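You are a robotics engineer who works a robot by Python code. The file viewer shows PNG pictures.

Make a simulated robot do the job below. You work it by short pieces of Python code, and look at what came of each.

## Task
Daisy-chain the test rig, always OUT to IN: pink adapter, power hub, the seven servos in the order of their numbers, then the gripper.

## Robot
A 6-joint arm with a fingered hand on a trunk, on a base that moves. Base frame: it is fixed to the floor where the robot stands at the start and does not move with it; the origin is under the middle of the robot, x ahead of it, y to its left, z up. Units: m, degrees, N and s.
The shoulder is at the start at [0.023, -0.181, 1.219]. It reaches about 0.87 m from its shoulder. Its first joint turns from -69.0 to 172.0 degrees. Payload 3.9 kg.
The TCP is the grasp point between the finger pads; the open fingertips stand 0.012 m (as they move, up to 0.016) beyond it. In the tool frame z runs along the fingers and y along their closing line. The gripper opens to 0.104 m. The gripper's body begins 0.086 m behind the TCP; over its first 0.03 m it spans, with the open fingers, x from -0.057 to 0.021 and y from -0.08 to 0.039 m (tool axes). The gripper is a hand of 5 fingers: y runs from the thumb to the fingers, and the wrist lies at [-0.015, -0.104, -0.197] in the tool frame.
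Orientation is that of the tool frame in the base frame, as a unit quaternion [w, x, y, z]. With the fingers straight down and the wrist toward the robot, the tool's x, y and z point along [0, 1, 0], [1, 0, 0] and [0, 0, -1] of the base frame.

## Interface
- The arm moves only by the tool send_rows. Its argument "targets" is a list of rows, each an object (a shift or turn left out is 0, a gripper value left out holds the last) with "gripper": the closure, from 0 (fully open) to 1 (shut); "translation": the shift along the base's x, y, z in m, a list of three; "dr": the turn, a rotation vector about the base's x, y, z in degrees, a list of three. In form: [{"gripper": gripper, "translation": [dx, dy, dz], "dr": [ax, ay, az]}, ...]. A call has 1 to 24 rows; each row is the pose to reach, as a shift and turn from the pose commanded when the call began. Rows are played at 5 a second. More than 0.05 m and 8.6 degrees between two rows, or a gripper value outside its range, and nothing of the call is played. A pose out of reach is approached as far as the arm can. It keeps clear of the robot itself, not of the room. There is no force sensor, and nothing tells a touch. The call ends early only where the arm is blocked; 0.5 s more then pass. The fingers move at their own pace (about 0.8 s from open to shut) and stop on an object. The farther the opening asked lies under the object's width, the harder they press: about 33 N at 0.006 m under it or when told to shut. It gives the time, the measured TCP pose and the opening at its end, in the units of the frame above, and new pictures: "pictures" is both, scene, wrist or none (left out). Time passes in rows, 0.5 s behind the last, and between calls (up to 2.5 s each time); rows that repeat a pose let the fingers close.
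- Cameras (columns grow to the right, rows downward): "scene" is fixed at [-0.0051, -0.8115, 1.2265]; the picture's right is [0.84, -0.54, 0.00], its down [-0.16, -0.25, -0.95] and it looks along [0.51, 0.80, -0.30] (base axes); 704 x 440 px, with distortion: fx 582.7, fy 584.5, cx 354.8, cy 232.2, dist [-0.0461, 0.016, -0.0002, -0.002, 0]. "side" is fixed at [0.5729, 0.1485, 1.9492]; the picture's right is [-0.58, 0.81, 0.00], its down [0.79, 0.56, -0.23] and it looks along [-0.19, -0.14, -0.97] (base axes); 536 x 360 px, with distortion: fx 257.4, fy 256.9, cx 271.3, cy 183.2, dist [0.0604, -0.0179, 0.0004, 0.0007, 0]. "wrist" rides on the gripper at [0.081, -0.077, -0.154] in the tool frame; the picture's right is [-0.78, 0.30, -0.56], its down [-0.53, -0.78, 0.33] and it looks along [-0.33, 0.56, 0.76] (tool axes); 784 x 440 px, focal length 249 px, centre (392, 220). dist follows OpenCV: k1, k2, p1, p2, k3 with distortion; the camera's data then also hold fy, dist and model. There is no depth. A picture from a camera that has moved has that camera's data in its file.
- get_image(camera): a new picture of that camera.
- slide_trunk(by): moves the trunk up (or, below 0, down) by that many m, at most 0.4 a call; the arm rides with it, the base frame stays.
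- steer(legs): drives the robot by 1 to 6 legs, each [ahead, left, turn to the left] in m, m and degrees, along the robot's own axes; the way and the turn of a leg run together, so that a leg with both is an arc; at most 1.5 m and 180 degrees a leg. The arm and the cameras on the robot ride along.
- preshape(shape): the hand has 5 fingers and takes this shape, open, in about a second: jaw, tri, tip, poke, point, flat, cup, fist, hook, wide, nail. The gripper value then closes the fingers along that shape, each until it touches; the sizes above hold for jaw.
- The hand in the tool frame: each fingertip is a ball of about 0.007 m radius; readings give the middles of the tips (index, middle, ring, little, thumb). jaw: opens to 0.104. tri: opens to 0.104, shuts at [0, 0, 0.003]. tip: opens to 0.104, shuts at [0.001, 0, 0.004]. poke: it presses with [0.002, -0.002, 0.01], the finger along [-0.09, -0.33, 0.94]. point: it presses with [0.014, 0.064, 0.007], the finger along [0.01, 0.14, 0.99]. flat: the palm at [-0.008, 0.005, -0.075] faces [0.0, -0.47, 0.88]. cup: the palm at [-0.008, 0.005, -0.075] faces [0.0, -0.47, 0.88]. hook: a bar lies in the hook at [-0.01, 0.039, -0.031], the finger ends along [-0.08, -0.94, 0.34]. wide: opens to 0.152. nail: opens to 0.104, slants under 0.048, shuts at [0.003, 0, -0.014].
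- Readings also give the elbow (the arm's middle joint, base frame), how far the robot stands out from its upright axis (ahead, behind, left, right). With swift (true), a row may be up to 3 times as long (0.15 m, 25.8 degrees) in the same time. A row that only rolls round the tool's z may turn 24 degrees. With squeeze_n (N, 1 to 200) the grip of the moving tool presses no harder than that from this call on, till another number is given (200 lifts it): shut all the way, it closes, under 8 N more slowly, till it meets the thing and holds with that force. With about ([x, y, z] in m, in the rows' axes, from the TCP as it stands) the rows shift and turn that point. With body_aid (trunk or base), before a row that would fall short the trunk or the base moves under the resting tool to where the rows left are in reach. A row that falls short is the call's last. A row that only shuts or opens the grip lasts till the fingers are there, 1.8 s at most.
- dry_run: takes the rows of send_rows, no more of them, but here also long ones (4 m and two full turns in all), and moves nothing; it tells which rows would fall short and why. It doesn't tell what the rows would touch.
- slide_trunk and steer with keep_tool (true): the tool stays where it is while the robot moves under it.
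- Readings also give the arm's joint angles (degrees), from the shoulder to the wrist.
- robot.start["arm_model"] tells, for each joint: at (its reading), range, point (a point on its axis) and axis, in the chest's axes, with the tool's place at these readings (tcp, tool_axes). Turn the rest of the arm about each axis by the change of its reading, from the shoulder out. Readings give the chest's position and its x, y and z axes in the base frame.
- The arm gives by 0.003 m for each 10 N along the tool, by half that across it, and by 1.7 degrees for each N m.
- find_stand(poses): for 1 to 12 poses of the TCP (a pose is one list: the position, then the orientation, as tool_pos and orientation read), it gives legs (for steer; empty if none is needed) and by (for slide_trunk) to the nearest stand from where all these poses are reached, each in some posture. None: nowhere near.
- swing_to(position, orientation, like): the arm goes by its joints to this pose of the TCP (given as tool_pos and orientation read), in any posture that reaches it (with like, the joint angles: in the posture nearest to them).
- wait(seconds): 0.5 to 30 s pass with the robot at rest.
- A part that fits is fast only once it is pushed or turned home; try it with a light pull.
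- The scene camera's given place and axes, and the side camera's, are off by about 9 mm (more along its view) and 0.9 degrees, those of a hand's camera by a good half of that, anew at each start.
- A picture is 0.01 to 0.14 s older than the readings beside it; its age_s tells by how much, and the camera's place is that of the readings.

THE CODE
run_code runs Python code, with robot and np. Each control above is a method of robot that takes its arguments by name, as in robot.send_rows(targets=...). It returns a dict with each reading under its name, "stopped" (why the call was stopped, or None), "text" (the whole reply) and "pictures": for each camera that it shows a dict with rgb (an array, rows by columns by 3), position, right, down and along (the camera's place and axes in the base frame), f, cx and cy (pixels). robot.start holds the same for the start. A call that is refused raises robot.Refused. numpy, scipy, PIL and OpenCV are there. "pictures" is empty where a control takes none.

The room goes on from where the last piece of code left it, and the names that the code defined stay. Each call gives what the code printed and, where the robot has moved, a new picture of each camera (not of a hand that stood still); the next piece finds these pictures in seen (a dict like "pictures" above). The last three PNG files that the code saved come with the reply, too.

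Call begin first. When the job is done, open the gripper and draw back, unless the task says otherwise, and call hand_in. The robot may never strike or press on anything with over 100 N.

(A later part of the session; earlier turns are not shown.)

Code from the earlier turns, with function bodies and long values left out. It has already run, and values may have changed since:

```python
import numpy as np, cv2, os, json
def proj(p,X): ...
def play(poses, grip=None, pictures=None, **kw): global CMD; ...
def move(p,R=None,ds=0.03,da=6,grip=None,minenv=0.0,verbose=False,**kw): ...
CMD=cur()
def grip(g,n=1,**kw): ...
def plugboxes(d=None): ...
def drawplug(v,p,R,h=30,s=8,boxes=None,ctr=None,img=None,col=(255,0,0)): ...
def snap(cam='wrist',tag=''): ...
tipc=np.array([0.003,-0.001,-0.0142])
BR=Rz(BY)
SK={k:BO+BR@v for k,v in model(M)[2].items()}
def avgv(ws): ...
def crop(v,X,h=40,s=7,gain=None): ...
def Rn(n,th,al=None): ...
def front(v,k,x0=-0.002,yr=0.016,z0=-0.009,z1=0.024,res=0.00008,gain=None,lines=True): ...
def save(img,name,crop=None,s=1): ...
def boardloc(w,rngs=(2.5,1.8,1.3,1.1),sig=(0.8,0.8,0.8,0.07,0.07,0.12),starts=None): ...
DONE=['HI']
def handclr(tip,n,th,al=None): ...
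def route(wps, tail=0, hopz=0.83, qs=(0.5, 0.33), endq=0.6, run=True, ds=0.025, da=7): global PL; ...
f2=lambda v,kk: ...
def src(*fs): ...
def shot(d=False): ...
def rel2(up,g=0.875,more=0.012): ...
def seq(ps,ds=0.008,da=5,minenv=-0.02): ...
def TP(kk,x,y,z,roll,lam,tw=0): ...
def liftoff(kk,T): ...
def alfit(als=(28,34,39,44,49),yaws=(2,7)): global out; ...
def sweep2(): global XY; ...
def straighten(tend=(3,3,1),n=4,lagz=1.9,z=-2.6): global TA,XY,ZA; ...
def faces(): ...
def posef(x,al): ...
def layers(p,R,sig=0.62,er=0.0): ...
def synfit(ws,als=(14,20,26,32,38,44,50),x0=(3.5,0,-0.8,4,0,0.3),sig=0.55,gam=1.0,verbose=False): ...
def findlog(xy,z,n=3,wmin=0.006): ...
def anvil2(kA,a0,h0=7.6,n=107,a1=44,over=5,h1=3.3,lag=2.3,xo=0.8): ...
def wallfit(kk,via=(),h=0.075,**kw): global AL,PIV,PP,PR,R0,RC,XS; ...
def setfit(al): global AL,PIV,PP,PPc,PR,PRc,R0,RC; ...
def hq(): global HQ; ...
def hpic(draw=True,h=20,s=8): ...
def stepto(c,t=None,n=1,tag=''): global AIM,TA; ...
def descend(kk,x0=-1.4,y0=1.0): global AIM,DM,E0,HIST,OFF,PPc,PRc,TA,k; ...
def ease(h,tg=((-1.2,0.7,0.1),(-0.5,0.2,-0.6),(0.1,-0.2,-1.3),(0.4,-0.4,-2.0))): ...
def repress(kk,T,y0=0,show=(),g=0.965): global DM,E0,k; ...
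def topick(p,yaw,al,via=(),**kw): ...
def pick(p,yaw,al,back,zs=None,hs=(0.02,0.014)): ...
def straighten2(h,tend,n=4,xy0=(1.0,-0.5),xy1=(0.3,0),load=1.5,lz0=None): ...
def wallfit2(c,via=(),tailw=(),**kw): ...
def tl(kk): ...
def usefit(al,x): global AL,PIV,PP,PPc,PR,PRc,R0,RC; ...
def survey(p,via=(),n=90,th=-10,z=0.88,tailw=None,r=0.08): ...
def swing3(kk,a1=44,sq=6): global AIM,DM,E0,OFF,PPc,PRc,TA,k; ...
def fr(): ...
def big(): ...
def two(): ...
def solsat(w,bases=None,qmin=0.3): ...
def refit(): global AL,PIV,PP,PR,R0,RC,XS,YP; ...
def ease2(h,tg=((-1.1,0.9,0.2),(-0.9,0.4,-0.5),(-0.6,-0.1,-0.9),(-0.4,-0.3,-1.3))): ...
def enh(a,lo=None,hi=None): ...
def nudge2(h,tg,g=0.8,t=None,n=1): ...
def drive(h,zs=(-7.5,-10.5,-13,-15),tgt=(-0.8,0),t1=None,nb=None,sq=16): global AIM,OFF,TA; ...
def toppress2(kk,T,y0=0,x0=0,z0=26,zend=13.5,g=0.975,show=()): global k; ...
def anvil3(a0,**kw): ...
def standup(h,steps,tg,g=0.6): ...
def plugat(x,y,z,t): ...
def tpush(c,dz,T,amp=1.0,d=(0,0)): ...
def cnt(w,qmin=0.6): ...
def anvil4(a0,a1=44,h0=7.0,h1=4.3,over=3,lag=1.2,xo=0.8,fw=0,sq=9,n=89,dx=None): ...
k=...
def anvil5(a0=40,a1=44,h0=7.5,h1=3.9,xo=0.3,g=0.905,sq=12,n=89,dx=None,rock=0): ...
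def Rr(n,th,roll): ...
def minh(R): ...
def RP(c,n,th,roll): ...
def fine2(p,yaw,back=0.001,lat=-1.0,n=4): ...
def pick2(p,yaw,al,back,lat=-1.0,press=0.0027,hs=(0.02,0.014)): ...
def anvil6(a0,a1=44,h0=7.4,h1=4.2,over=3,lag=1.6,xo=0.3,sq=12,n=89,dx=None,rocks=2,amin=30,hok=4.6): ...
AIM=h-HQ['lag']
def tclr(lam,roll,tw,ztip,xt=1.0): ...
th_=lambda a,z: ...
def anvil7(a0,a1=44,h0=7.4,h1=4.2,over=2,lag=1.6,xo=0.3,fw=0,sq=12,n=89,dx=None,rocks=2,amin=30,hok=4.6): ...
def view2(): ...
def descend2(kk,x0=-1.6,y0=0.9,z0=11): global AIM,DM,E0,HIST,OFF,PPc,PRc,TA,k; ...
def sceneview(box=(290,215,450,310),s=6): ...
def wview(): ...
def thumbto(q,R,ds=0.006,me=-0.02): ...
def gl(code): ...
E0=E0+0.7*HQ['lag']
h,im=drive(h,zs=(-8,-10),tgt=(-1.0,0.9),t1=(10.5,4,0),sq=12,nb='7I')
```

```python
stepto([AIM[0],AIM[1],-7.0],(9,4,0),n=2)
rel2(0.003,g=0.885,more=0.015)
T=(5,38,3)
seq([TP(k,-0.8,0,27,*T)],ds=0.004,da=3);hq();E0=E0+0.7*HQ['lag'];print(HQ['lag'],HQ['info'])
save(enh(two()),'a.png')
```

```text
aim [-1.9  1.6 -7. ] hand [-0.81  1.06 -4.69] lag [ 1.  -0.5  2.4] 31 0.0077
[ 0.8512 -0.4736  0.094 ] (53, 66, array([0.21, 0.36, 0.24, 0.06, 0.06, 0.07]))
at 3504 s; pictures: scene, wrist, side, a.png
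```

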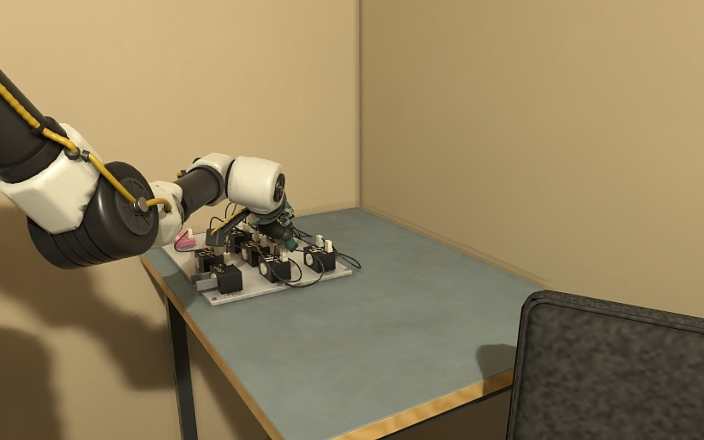

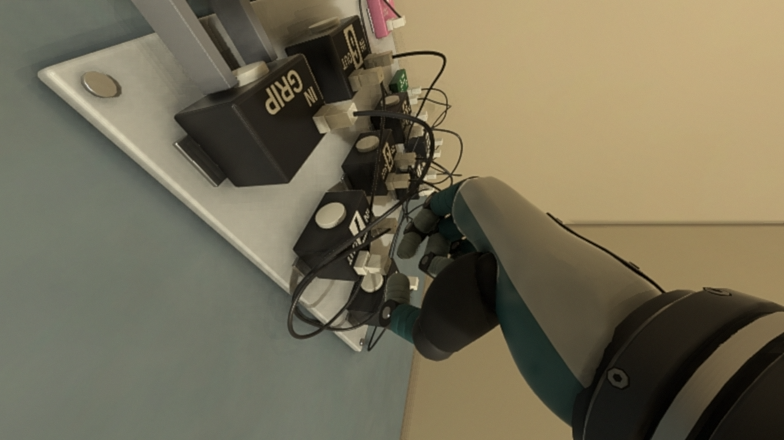

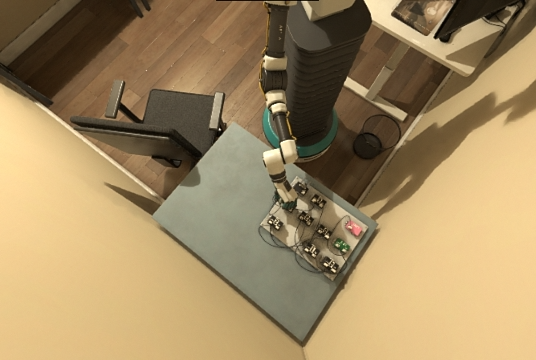

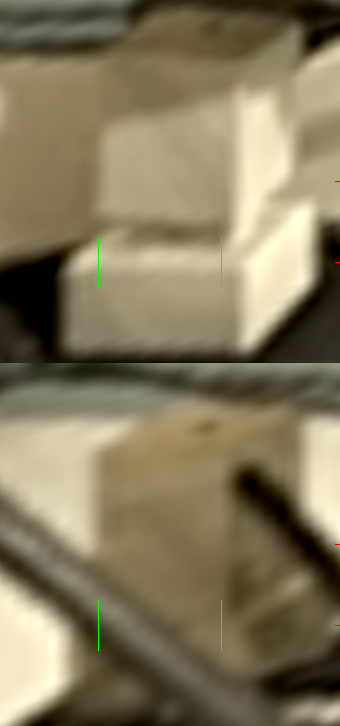

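```python
grip(0.98,3,squeeze_n=20)
c=np.array([-0.7,0.0,27.0]);ims_=[]
for dz in (-5,-3,-2.5):
    c,a=tpush(c,dz,T,0.7);ims_.append(enh(a)[:,40:380])
save(np.hstack(ims_),'a.png')
```

```text
lag [-0.   0.2  2.5] hand [-2.76 -0.59  9.46] (55, 68) [0.21 0.26 0.2 ] 0.0035
  tips [[-2.0, 9.3, 23.6], [0.7, -9.4, 24.1]]
 lag [0.4 0.2 5.1] hand [-2.41 -0.55  9.17] (52, 65) [0.22 0.42 0.24] 0.0042
  tips [[-1.6, 9.4, 23.2], [1.2, -9.7, 23.2]]
 lag [-0.2  1.4  4.7] hand [-2.94  0.61  6.28] (54, 67) [0.23 0.28 0.22] 0.0021
  tips [[-0.5, 10.6, 20.7], [-0.2, -4.2, 22.7]]
at 3513 s; pictures: scene, wrist, side, a.png
```

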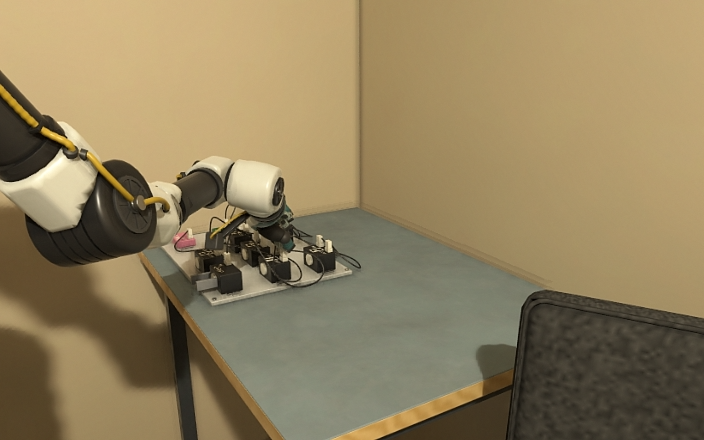

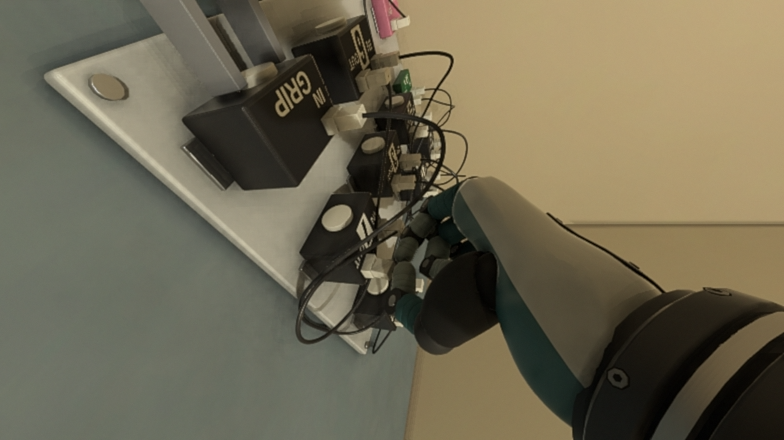

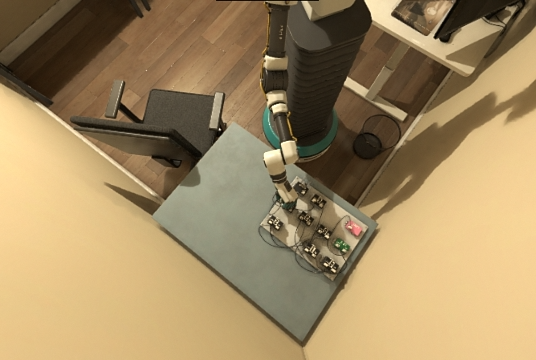

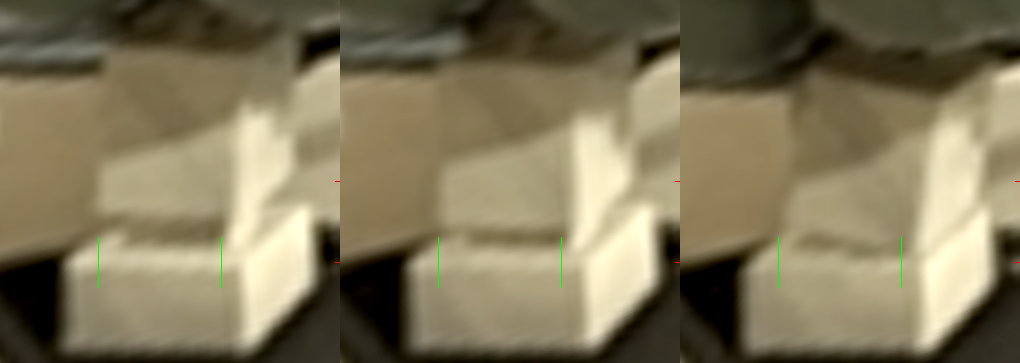

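```python
ims_=[]
for dz,dy in ((-0.3,1.8),(-0.8,1.0)):
    c,a=tpush(c,dz,T,0.4,d=(0,dy));ims_.append(enh(a)[:,40:380])
save(np.hstack(ims_),'a.png')
```

```text
lag [-0.   1.2  7.6] hand [-2.78  2.22  8.87] (54, 65) [0.22 0.31 0.25] 0.0035
  tips [[-0.4, 12.2, 23.3], [0.5, -6.0, 23.5]]
 lag [0.9 1.5 6.5] hand [-1.89  3.56  6.99] (54, 67) [0.21 0.3  0.28] 0.0039
  tips [[0.5, 13.6, 21.4], [-0.1, -4.2, 22.0]]
at 3518 s; pictures: scene, wrist, side, a.png
```

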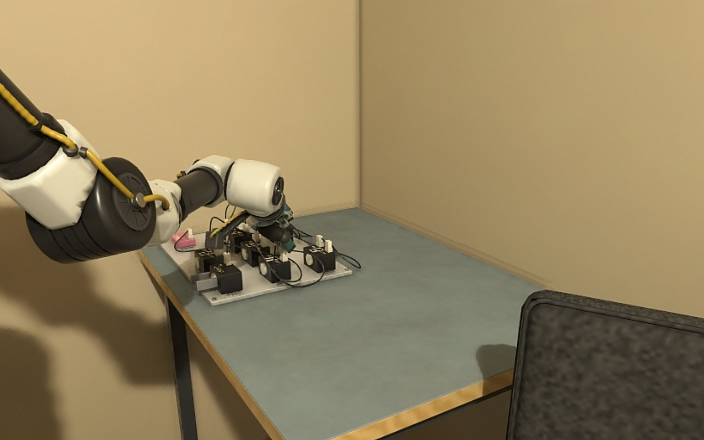

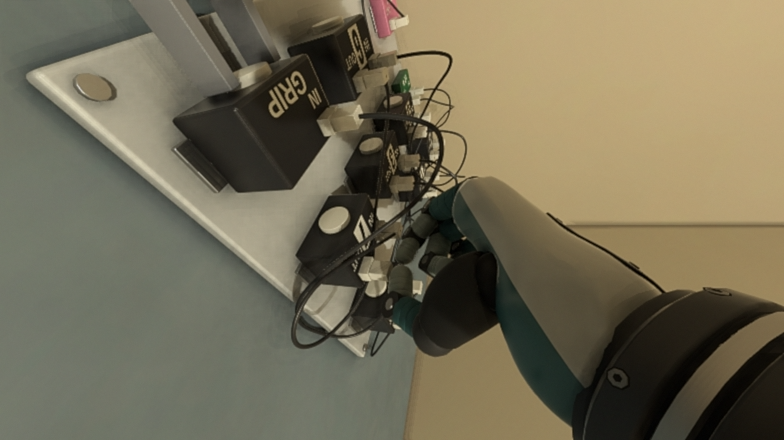

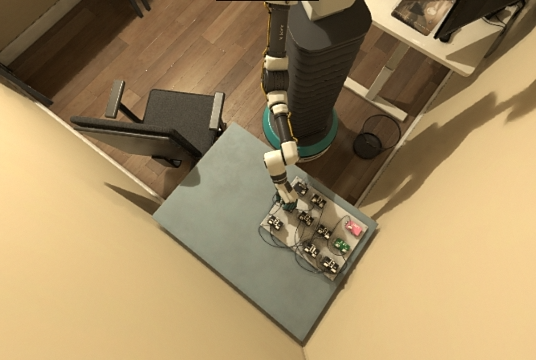

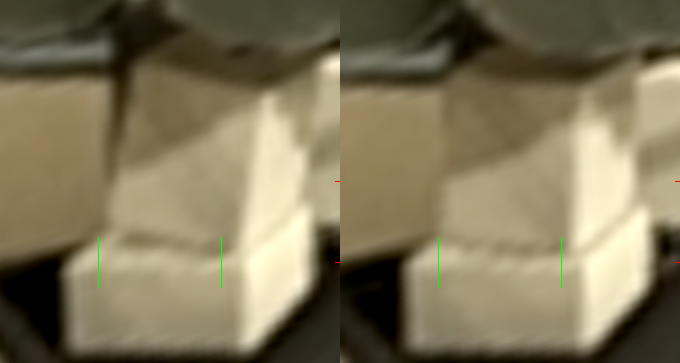

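```python
ims_=[]
for dz,dy in ((-0.5,1.0),(-0.7,0.4)):
    c,a=tpush(c,dz,T,0.5,d=(0,dy));ims_.append(enh(a)[:,40:380])
save(np.hstack(ims_),'a.png')
```

```text
lag [0.6 1.9 6.8] hand [-2.19  4.99  6.7 ] (49, 63) [0.2  0.26 0.21] 0.004
  tips [[0.2, 15.0, 21.1], [-0.4, -2.8, 21.7]]
 lag [0.4 1.3 6.9] hand [-2.35  4.74  6.18] (51, 63) [0.2  0.27 0.21] 0.0037
  tips [[0.0, 14.8, 20.6], [0.9, -3.9, 22.2]]
at 3522 s; pictures: scene, wrist, side, a.png
```

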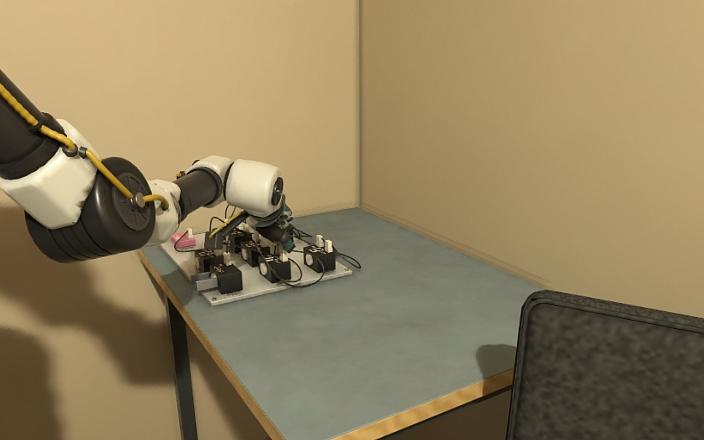

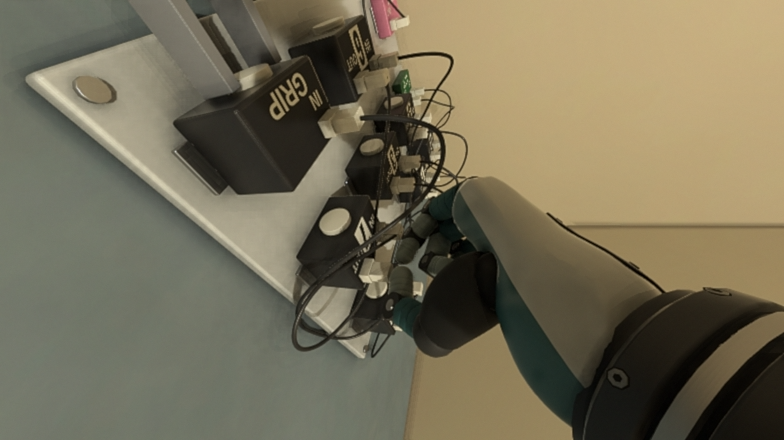

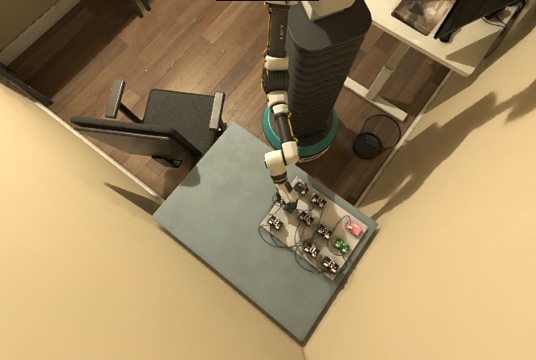

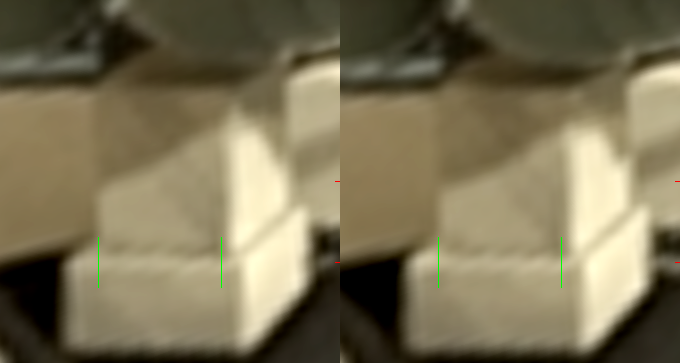

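```python
c,a=tpush(c,-1.0,T,0.5,d=(0,0.2))
play([TP(k,c[0],c[1]-0.5,z,*T) for z in (17,21,24)]);grip(0.91,2)
play([TP(k,c[0]-s,c[1]*(1-s/20),z,*T) for s,z in ((1,25),(5,27),(12,29),(20,32))])
hq();save(np.hstack([enh(a),enh(f2(HQ['v'],k)),enh(f2(HQ['v'],'7I')),enh(f2(HQ['v'],'GI'))]),'a.png');print(len(DONE))
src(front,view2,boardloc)
```

```text
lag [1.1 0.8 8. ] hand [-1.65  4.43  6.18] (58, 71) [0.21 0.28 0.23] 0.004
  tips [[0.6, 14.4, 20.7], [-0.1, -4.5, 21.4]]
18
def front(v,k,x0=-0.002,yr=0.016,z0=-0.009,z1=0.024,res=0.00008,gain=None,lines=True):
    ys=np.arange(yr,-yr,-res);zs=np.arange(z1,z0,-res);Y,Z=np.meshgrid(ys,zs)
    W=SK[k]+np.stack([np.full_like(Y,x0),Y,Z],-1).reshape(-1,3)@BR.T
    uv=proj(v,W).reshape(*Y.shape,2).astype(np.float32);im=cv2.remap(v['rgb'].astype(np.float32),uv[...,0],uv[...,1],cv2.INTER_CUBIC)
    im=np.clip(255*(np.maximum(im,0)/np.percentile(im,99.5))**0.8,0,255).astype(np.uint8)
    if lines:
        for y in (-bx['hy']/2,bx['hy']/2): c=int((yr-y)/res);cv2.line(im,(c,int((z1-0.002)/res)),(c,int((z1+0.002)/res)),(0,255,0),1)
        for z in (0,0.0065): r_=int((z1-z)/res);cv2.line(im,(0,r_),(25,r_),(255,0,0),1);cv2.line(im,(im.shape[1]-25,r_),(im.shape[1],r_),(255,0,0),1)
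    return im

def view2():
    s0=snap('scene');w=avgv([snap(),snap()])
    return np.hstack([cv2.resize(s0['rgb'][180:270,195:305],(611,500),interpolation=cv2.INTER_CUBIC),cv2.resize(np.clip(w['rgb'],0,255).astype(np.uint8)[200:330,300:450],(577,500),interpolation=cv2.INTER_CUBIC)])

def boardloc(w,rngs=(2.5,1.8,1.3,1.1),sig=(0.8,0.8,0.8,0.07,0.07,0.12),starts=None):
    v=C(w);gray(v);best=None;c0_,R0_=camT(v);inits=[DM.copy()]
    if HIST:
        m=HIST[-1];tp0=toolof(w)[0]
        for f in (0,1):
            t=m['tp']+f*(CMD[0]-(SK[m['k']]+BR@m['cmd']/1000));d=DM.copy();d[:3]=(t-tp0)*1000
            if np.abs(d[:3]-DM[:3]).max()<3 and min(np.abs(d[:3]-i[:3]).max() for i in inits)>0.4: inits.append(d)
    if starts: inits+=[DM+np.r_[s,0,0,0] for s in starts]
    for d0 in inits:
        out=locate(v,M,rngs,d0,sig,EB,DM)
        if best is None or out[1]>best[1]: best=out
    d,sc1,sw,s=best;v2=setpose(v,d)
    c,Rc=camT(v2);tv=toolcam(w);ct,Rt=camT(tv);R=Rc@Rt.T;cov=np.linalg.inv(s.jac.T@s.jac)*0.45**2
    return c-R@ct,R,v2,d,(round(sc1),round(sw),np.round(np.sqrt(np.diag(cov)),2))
at 3527 s; pictures: scene, wrist, side, a.png
```

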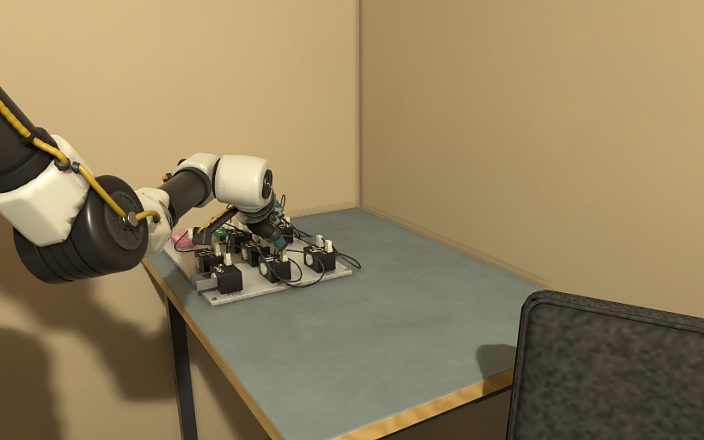

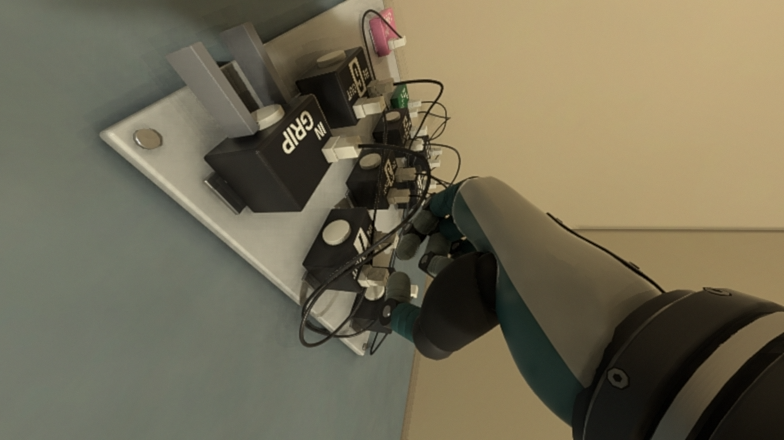

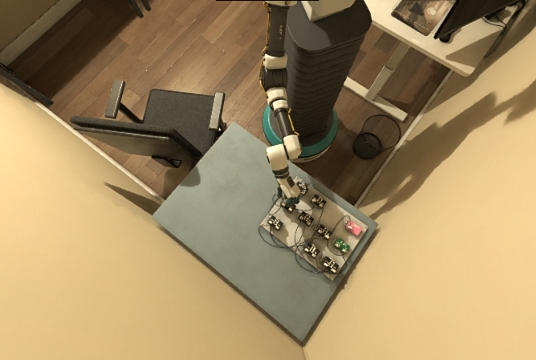

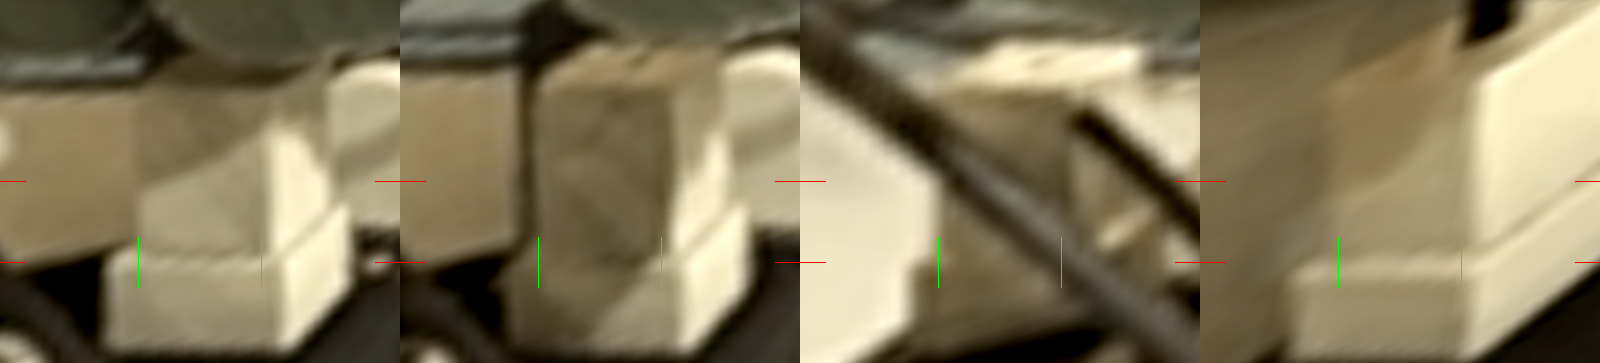

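```python
move(CMD[0]+[0,0,0.05],ds=0.012);move(CMD[0]+[0,-0.02,0.06],ds=0.02)
CAMT=np.array([0.081,-0.077,-0.154])
def tipfor(cam,n,th): R_=Rn(n,th,0);return np.array(cam)+R_@(tipc-CAMT)
for cam,n,th in (((0.46,0.01,0.93),200,75),((0.26,0.10,0.94),179,80),((0.26,0.22,0.94),179,80),((0.26,0.32,0.94),165,80),((0.26,0.22,0.955),179,70)):
    t_=tipfor(cam,n,th);print(cam,np.round(t_,3),cnt([*t_,n,th],0.5),handclr(t_,n,th,0))
```

```text
(0.46, 0.01, 0.93) [0.58  0.135 0.969] 26/10 (np.float64(0.07697285525162638), 0)
(0.26, 0.1, 0.94) [0.413 0.173 0.993] 23/58 (np.float64(0.05899999999999986), 0)
(0.26, 0.22, 0.94) [0.413 0.293 0.993] 29/65 (np.float64(0.06364876278379383), 0)
(0.26, 0.32, 0.94) [0.426 0.354 0.993] 16/70 (np.float64(0.07568027568100684), 5)
(0.26, 0.22, 0.955) [0.419 0.293 0.98 ] 36/51 (np.float64(0.07471442547531877), 0)
at 3530 s; pictures: scene, wrist, side
```

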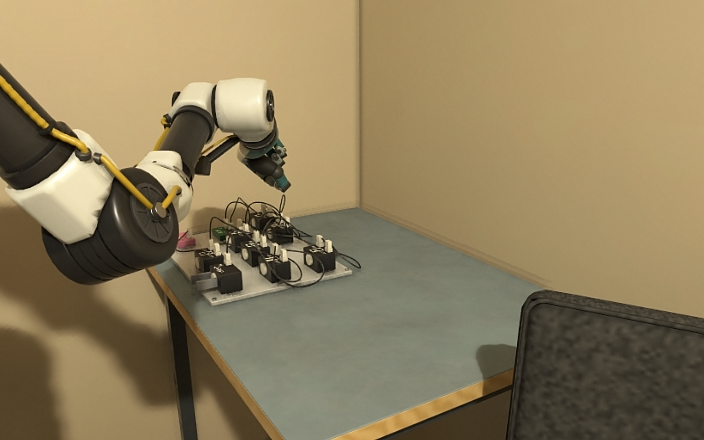

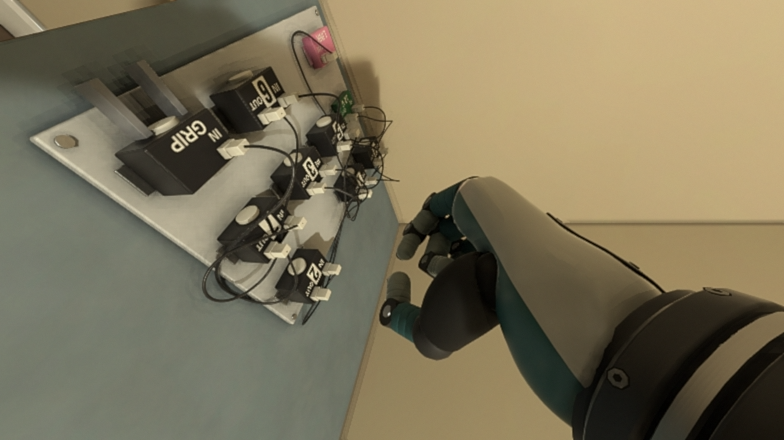

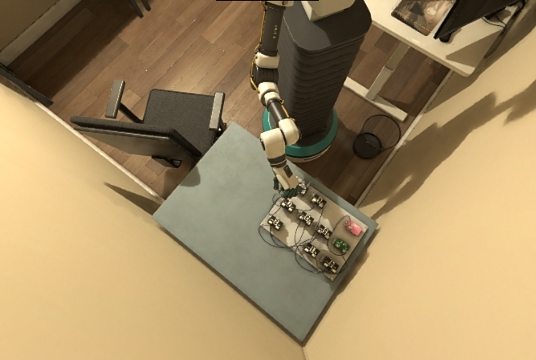

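```python
RSEAT=BR@np.array([[0,0,1],[0,1,0],[-1,0,0.]])
def seatpic(v,kk,s=300,span=0.017):
    ctr=SK[kk]+[0,0,0.004];u=proj(v,np.array([ctr,ctr+[0,0,0.01]]));dd=u[1]-u[0];an=np.degrees(np.arctan2(dd[0],-dd[1]))
    z_=((ctr-v['position'])@v['along']);h_=int(max(12,round(span/z_*249*1.15)));sc=max(4,int(round(s/2/h_)))
    H,W_=v['rgb'].shape[:2]
    if not (h_<u[0,0]<W_-h_ and h_<u[0,1]<H-h_): return np.zeros((2*s,s,3),np.uint8)
    raw,o=crop(v,ctr,h_,sc);raw=enh(raw);dr=drawplug(v,SK[kk]+[0,0,0.007],RSEAT,h_,sc,boxes=plugboxes()[:1],ctr=ctr,img=raw.copy())
    out_=[cv2.resize(cv2.warpAffine(i_,cv2.getRotationMatrix2D((h_*sc,h_*sc),an,1),i_.shape[:2]),(s,s),interpolation=cv2.INTER_AREA) for i_ in (dr,raw)]
    cv2.putText(out_[0],kk,(4,22),0,0.8,(0,255,255),2);return np.vstack(out_)
VIEWS=[]
def look(keys):
    w=avgv([snap() for i in range(4)]);tp,tR,v2,d,info=boardloc(w,rngs=(3,2.2,1.6,1.2),starts=[(0,0,1.3),(0,0,-1.3),(0,1.2,0),(0,-1.2,0)]);print(np.round(v2['position'],3),info)
    VIEWS.append(v2);return np.hstack([seatpic(v2,q_) for q_ in keys])
t_=tipfor((0.44,0.0,0.915),205,70)
route([[0.47,0.06,0.995,190,55],[*t_,205,70]],hopz=0.95)
save(look(['2O','2I','7O','7I','1O']),'a.png')
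```

```text
base [-0.26 -0.19 55.9   1.33] poses 0 2 u 1.3 [ 24.  21.  88.  18. -61. -50.] [ 23.  25.  83.  24. -48. -62.]
base [-0.11 -0.17 54.4   1.25] poses 2 7 u 1.3 [ 13.  14. 121.   8. -73. -53.] [ 19.  21.  91.  36. -36. -92.]
planned in 5 s
hop to [-0.113 -0.174 54.2    1.251] want [-0.111 -0.173 54.401  1.25 ] u 0.94 tool moved [-2.6 -4.6  2.4] q [ 13.  13. 121.   7. -74. -54.]
[0.439 0.002 0.912] (28, 34, array([0.27, 0.47, 0.29, 0.08, 0.07, 0.11]))
at 3540 s; pictures: scene, wrist, side, a.png
```

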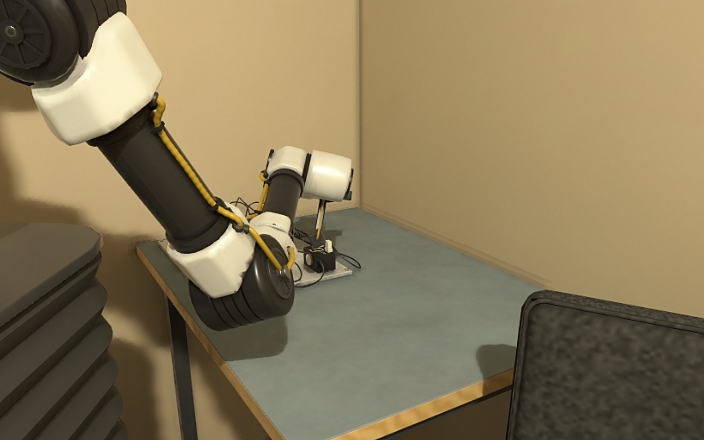

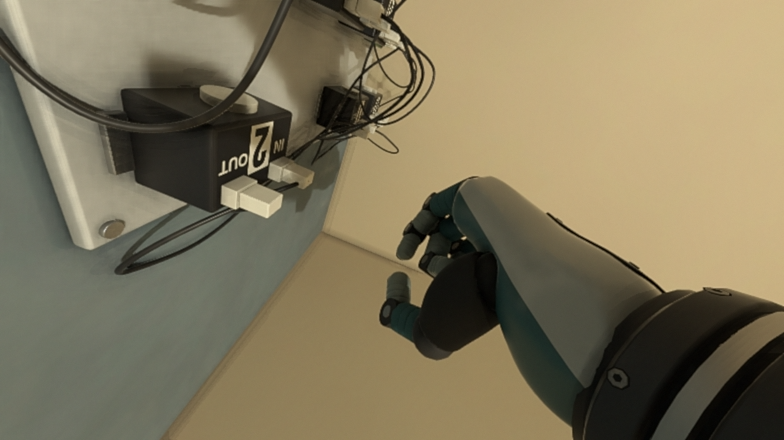

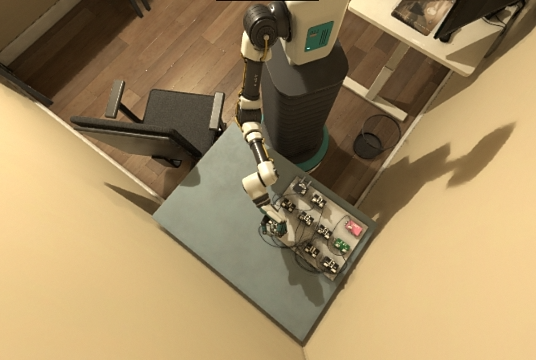

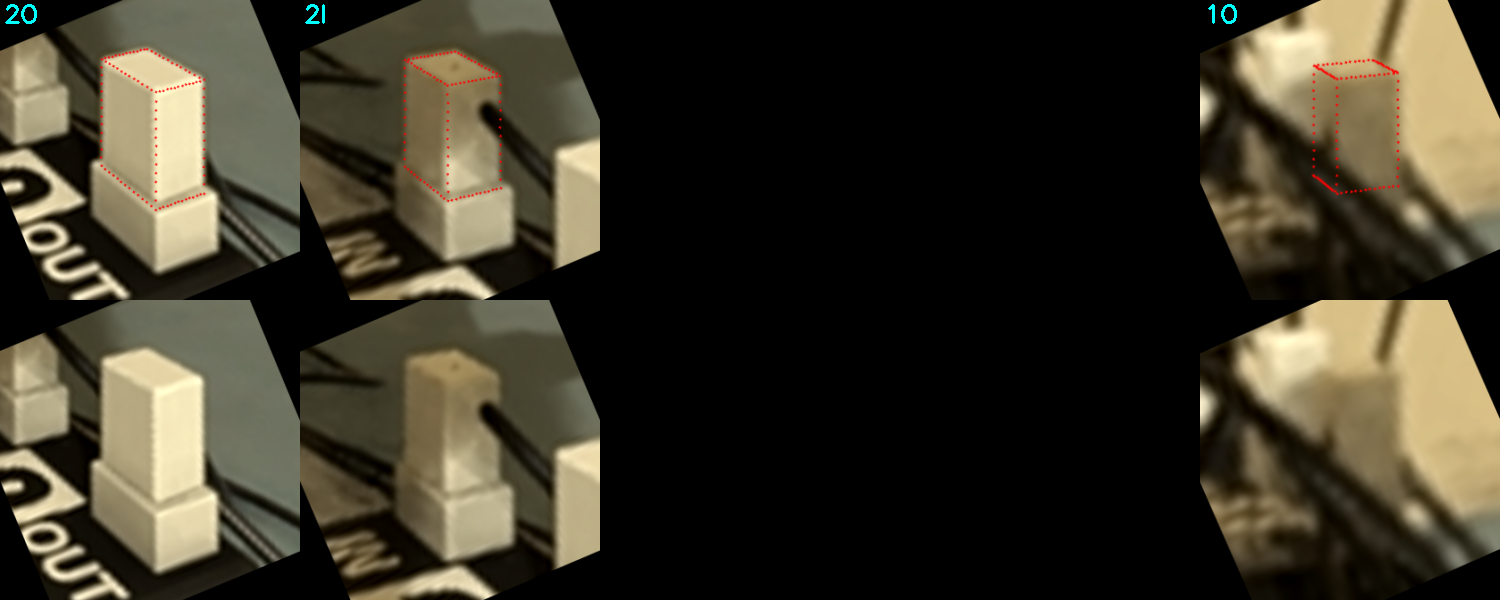

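```python
move(CMD[0]+[0,-0.01,0.06],ds=0.02)
t_=tipfor((0.27,0.04,0.955),179,70)
route([[0.48,0.09,1.02,190,65],[*t_,179,70]],hopz=0.98)
save(look(['7O','7I','3O','3I','GI']),'a.png')
t_=tipfor((0.25,0.15,0.965),179,75)
route([[*t_,179,75]],hopz=0.98)
save(look(['6O','6I','3O','3I','5O']),'b.png')
```

```text
base [-0.11 -0.17 54.2   1.25] poses 0 1 u 1.3 [ 21.  24.  98.  34. -43. -86.] [ 18.  21. 104.  22. -47. -75.]
base [-0.19 -0.13 57.65  1.25] poses 1 5 u 1.3 [ 14.  41.  97.  37. -35. -71.] [  8.  15. 107. -18. -46. -45.]
planned in 5 s
hop to [-0.193 -0.13  57.5    1.252] want [-0.191 -0.132 57.646  1.25 ] u 0.94 tool moved [ 0.7 -1.5 -0.7] q [ 14.  41.  98.  36. -35. -70.]
[0.271 0.042 0.952] (76, 92, array([0.26, 0.17, 0.23, 0.06, 0.06, 0.06]))
base [-0.19 -0.13 57.5   1.25] poses 0 1 u 0.88 [  8.  16. 107. -17. -45. -45.] [ 12.  10. 104. -21. -45. -48.]
base [-0.2  -0.13 71.93  1.25] poses 1 4 u 1.3 [ -9.  42. 110. -25. -51.  -8.] [ 10.  22. 100. -32. -49. -29.]
planned in 4 s
hop to [-0.199 -0.129 71.8    1.25 ] want [-0.2   -0.133 71.928  1.25 ] u 0.94 tool moved [0.7 0.6 2.1] q [ -8.  42. 111. -25. -51.  -9.]
[0.251 0.153 0.962] (71, 87, array([0.14, 0.2 , 0.13, 0.06, 0.06, 0.06]))
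at 3553 s; pictures: scene, wrist, side, a.png, b.png
```

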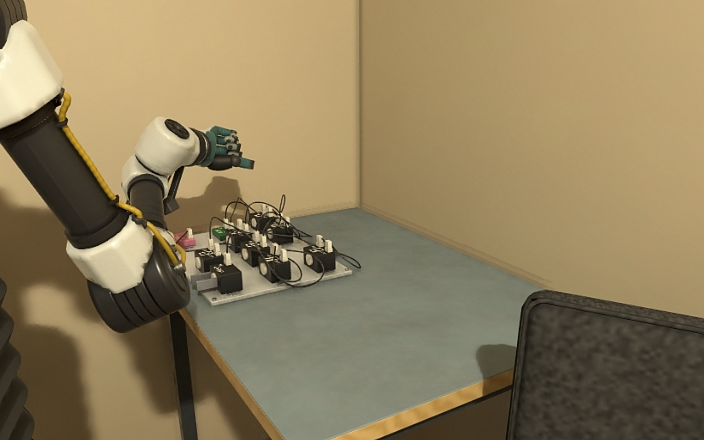

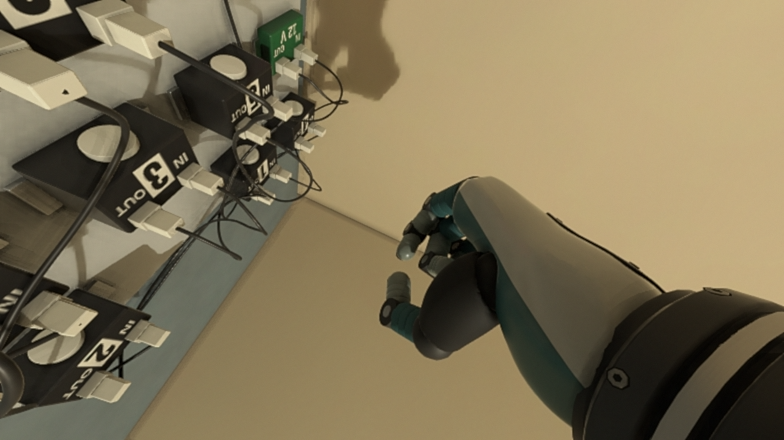

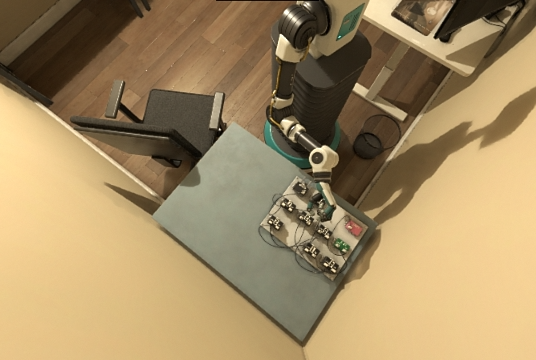

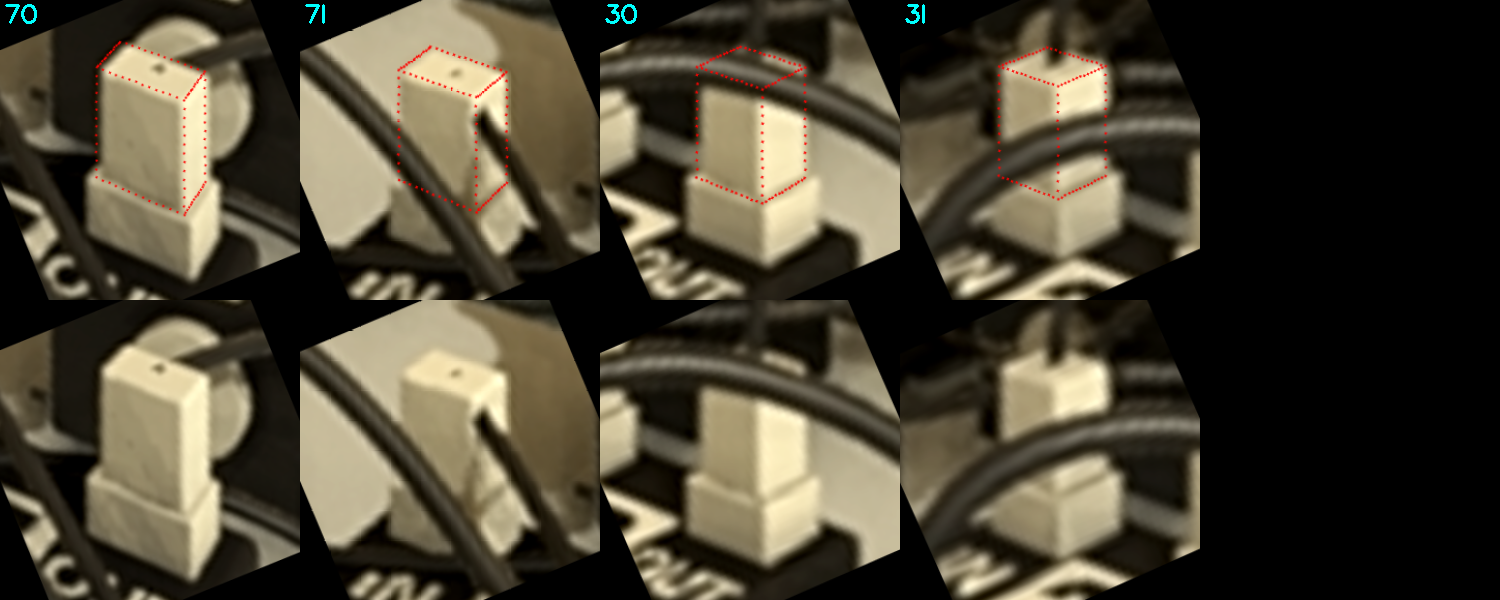

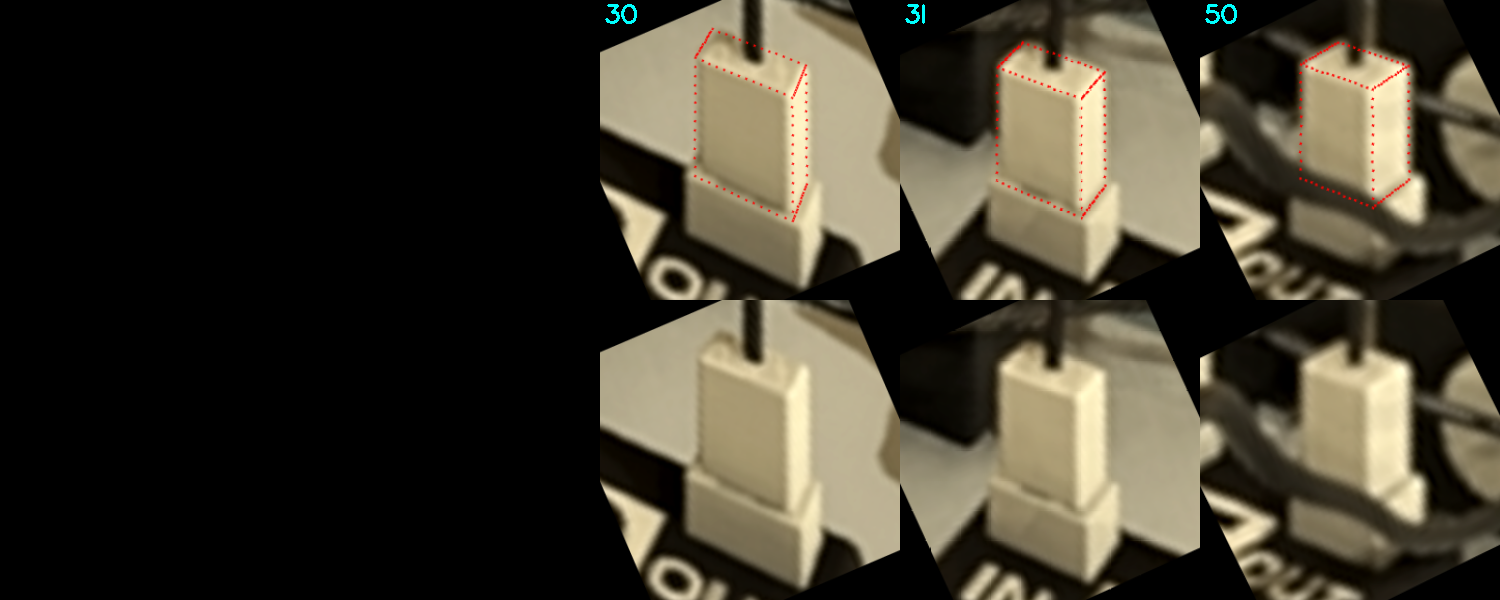

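```python
t_=tipfor((0.25,0.25,0.965),172,72)
route([[*t_,172,72]],hopz=0.98)
save(look(['5O','5I','1O','1I','HO']),'a.png')
t_=tipfor((0.25,0.31,0.965),162,68);print(t_)
route([[*t_,162,68]],hopz=0.98)
save(look(['4O','4I','HI','HO','1I']),'b.png')
```

```text
same stand, u 1.03
planned in 0 s
[0.25  0.252 0.962] (62, 83, array([0.39, 0.28, 0.26, 0.09, 0.07, 0.08]))
[0.4246 0.3332 0.985 ]
same stand, u 0.84
planned in 0 s
[0.248 0.314 0.963] (56, 77, array([0.24, 0.22, 0.16, 0.07, 0.06, 0.08]))
at 3556 s; pictures: scene, wrist, side, a.png, b.png
```

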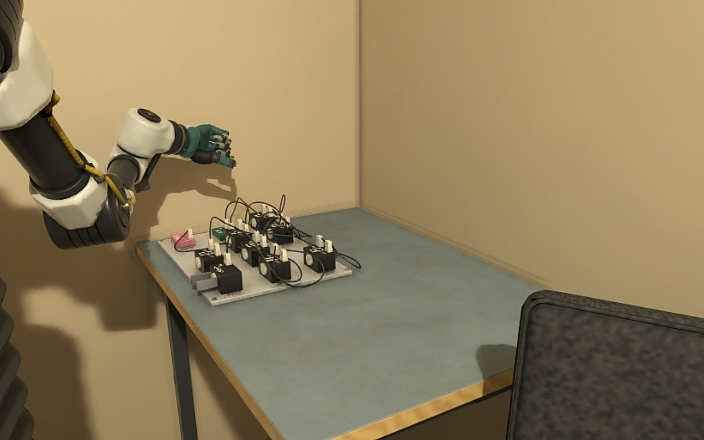

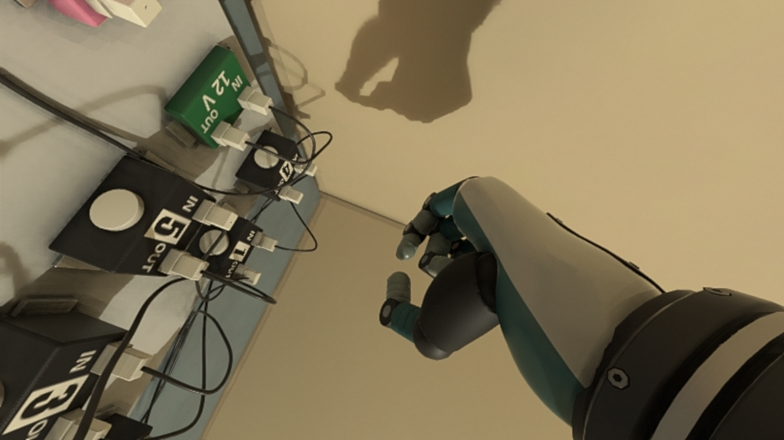

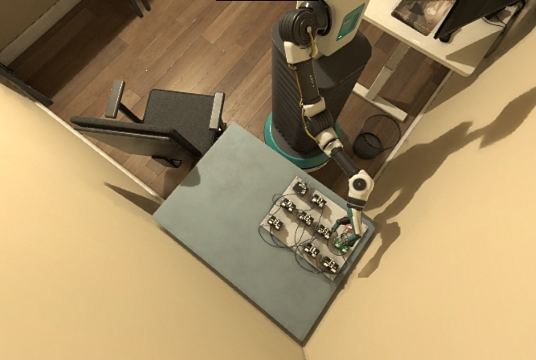

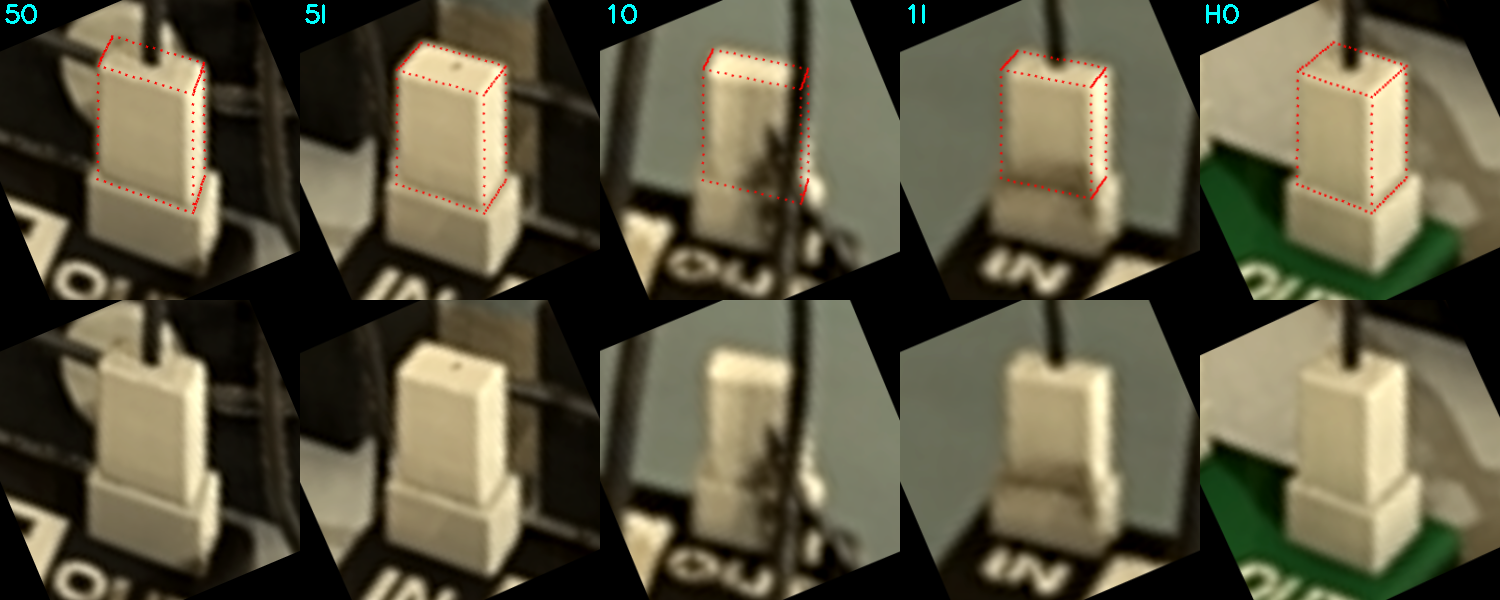

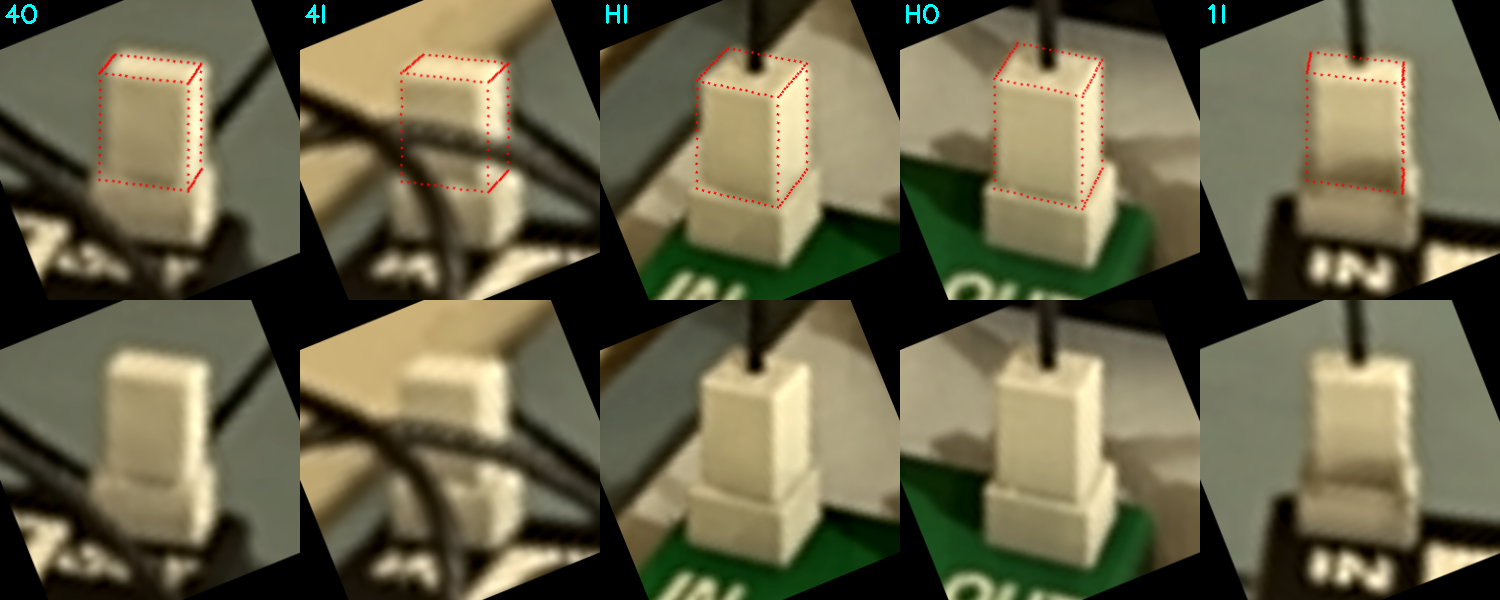

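```python
t_=tipfor((0.19,0.27,0.965),168,60)
route([[*t_,168,60]],hopz=0.98)
a=look(['LO','6I'])
t_=tipfor((0.19,0.08,0.97),170,58)
route([[*t_,170,58]],hopz=0.98)
b=look(['6I','6O','GI'])
save(np.hstack([a,b]),'a.png')
```

```text
base [-0.2  -0.13 71.7   1.25] poses 0 0 u 0.88 [ 38.   8.  61. -54. -52. -11.] [ 38.   8.  61. -54. -52. -11.]
base [-0.25 -0.17 76.06  1.25] poses 0 2 u 1.12 [ 47.  16.  42. -56. -45.  -2.] [ 34.  14.  68. -38. -53. -16.]
planned in 4 s
hop to [-0.25  -0.167 75.9    1.252] want [-0.251 -0.168 76.059  1.25 ] u 0.94 tool moved [-2.2  2.4  0.8] q [ 48.  16.  42. -55. -46.  -3.]
[0.191 0.269 0.964] (71, 94, array([0.19, 0.19, 0.18, 0.06, 0.06, 0.05]))
same stand, u 1.3
planned in 0 s
[0.192 0.078 0.966] (89, 113, array([0.24, 0.23, 0.29, 0.09, 0.06, 0.08]))
at 3565 s; pictures: scene, wrist, side, a.png
```

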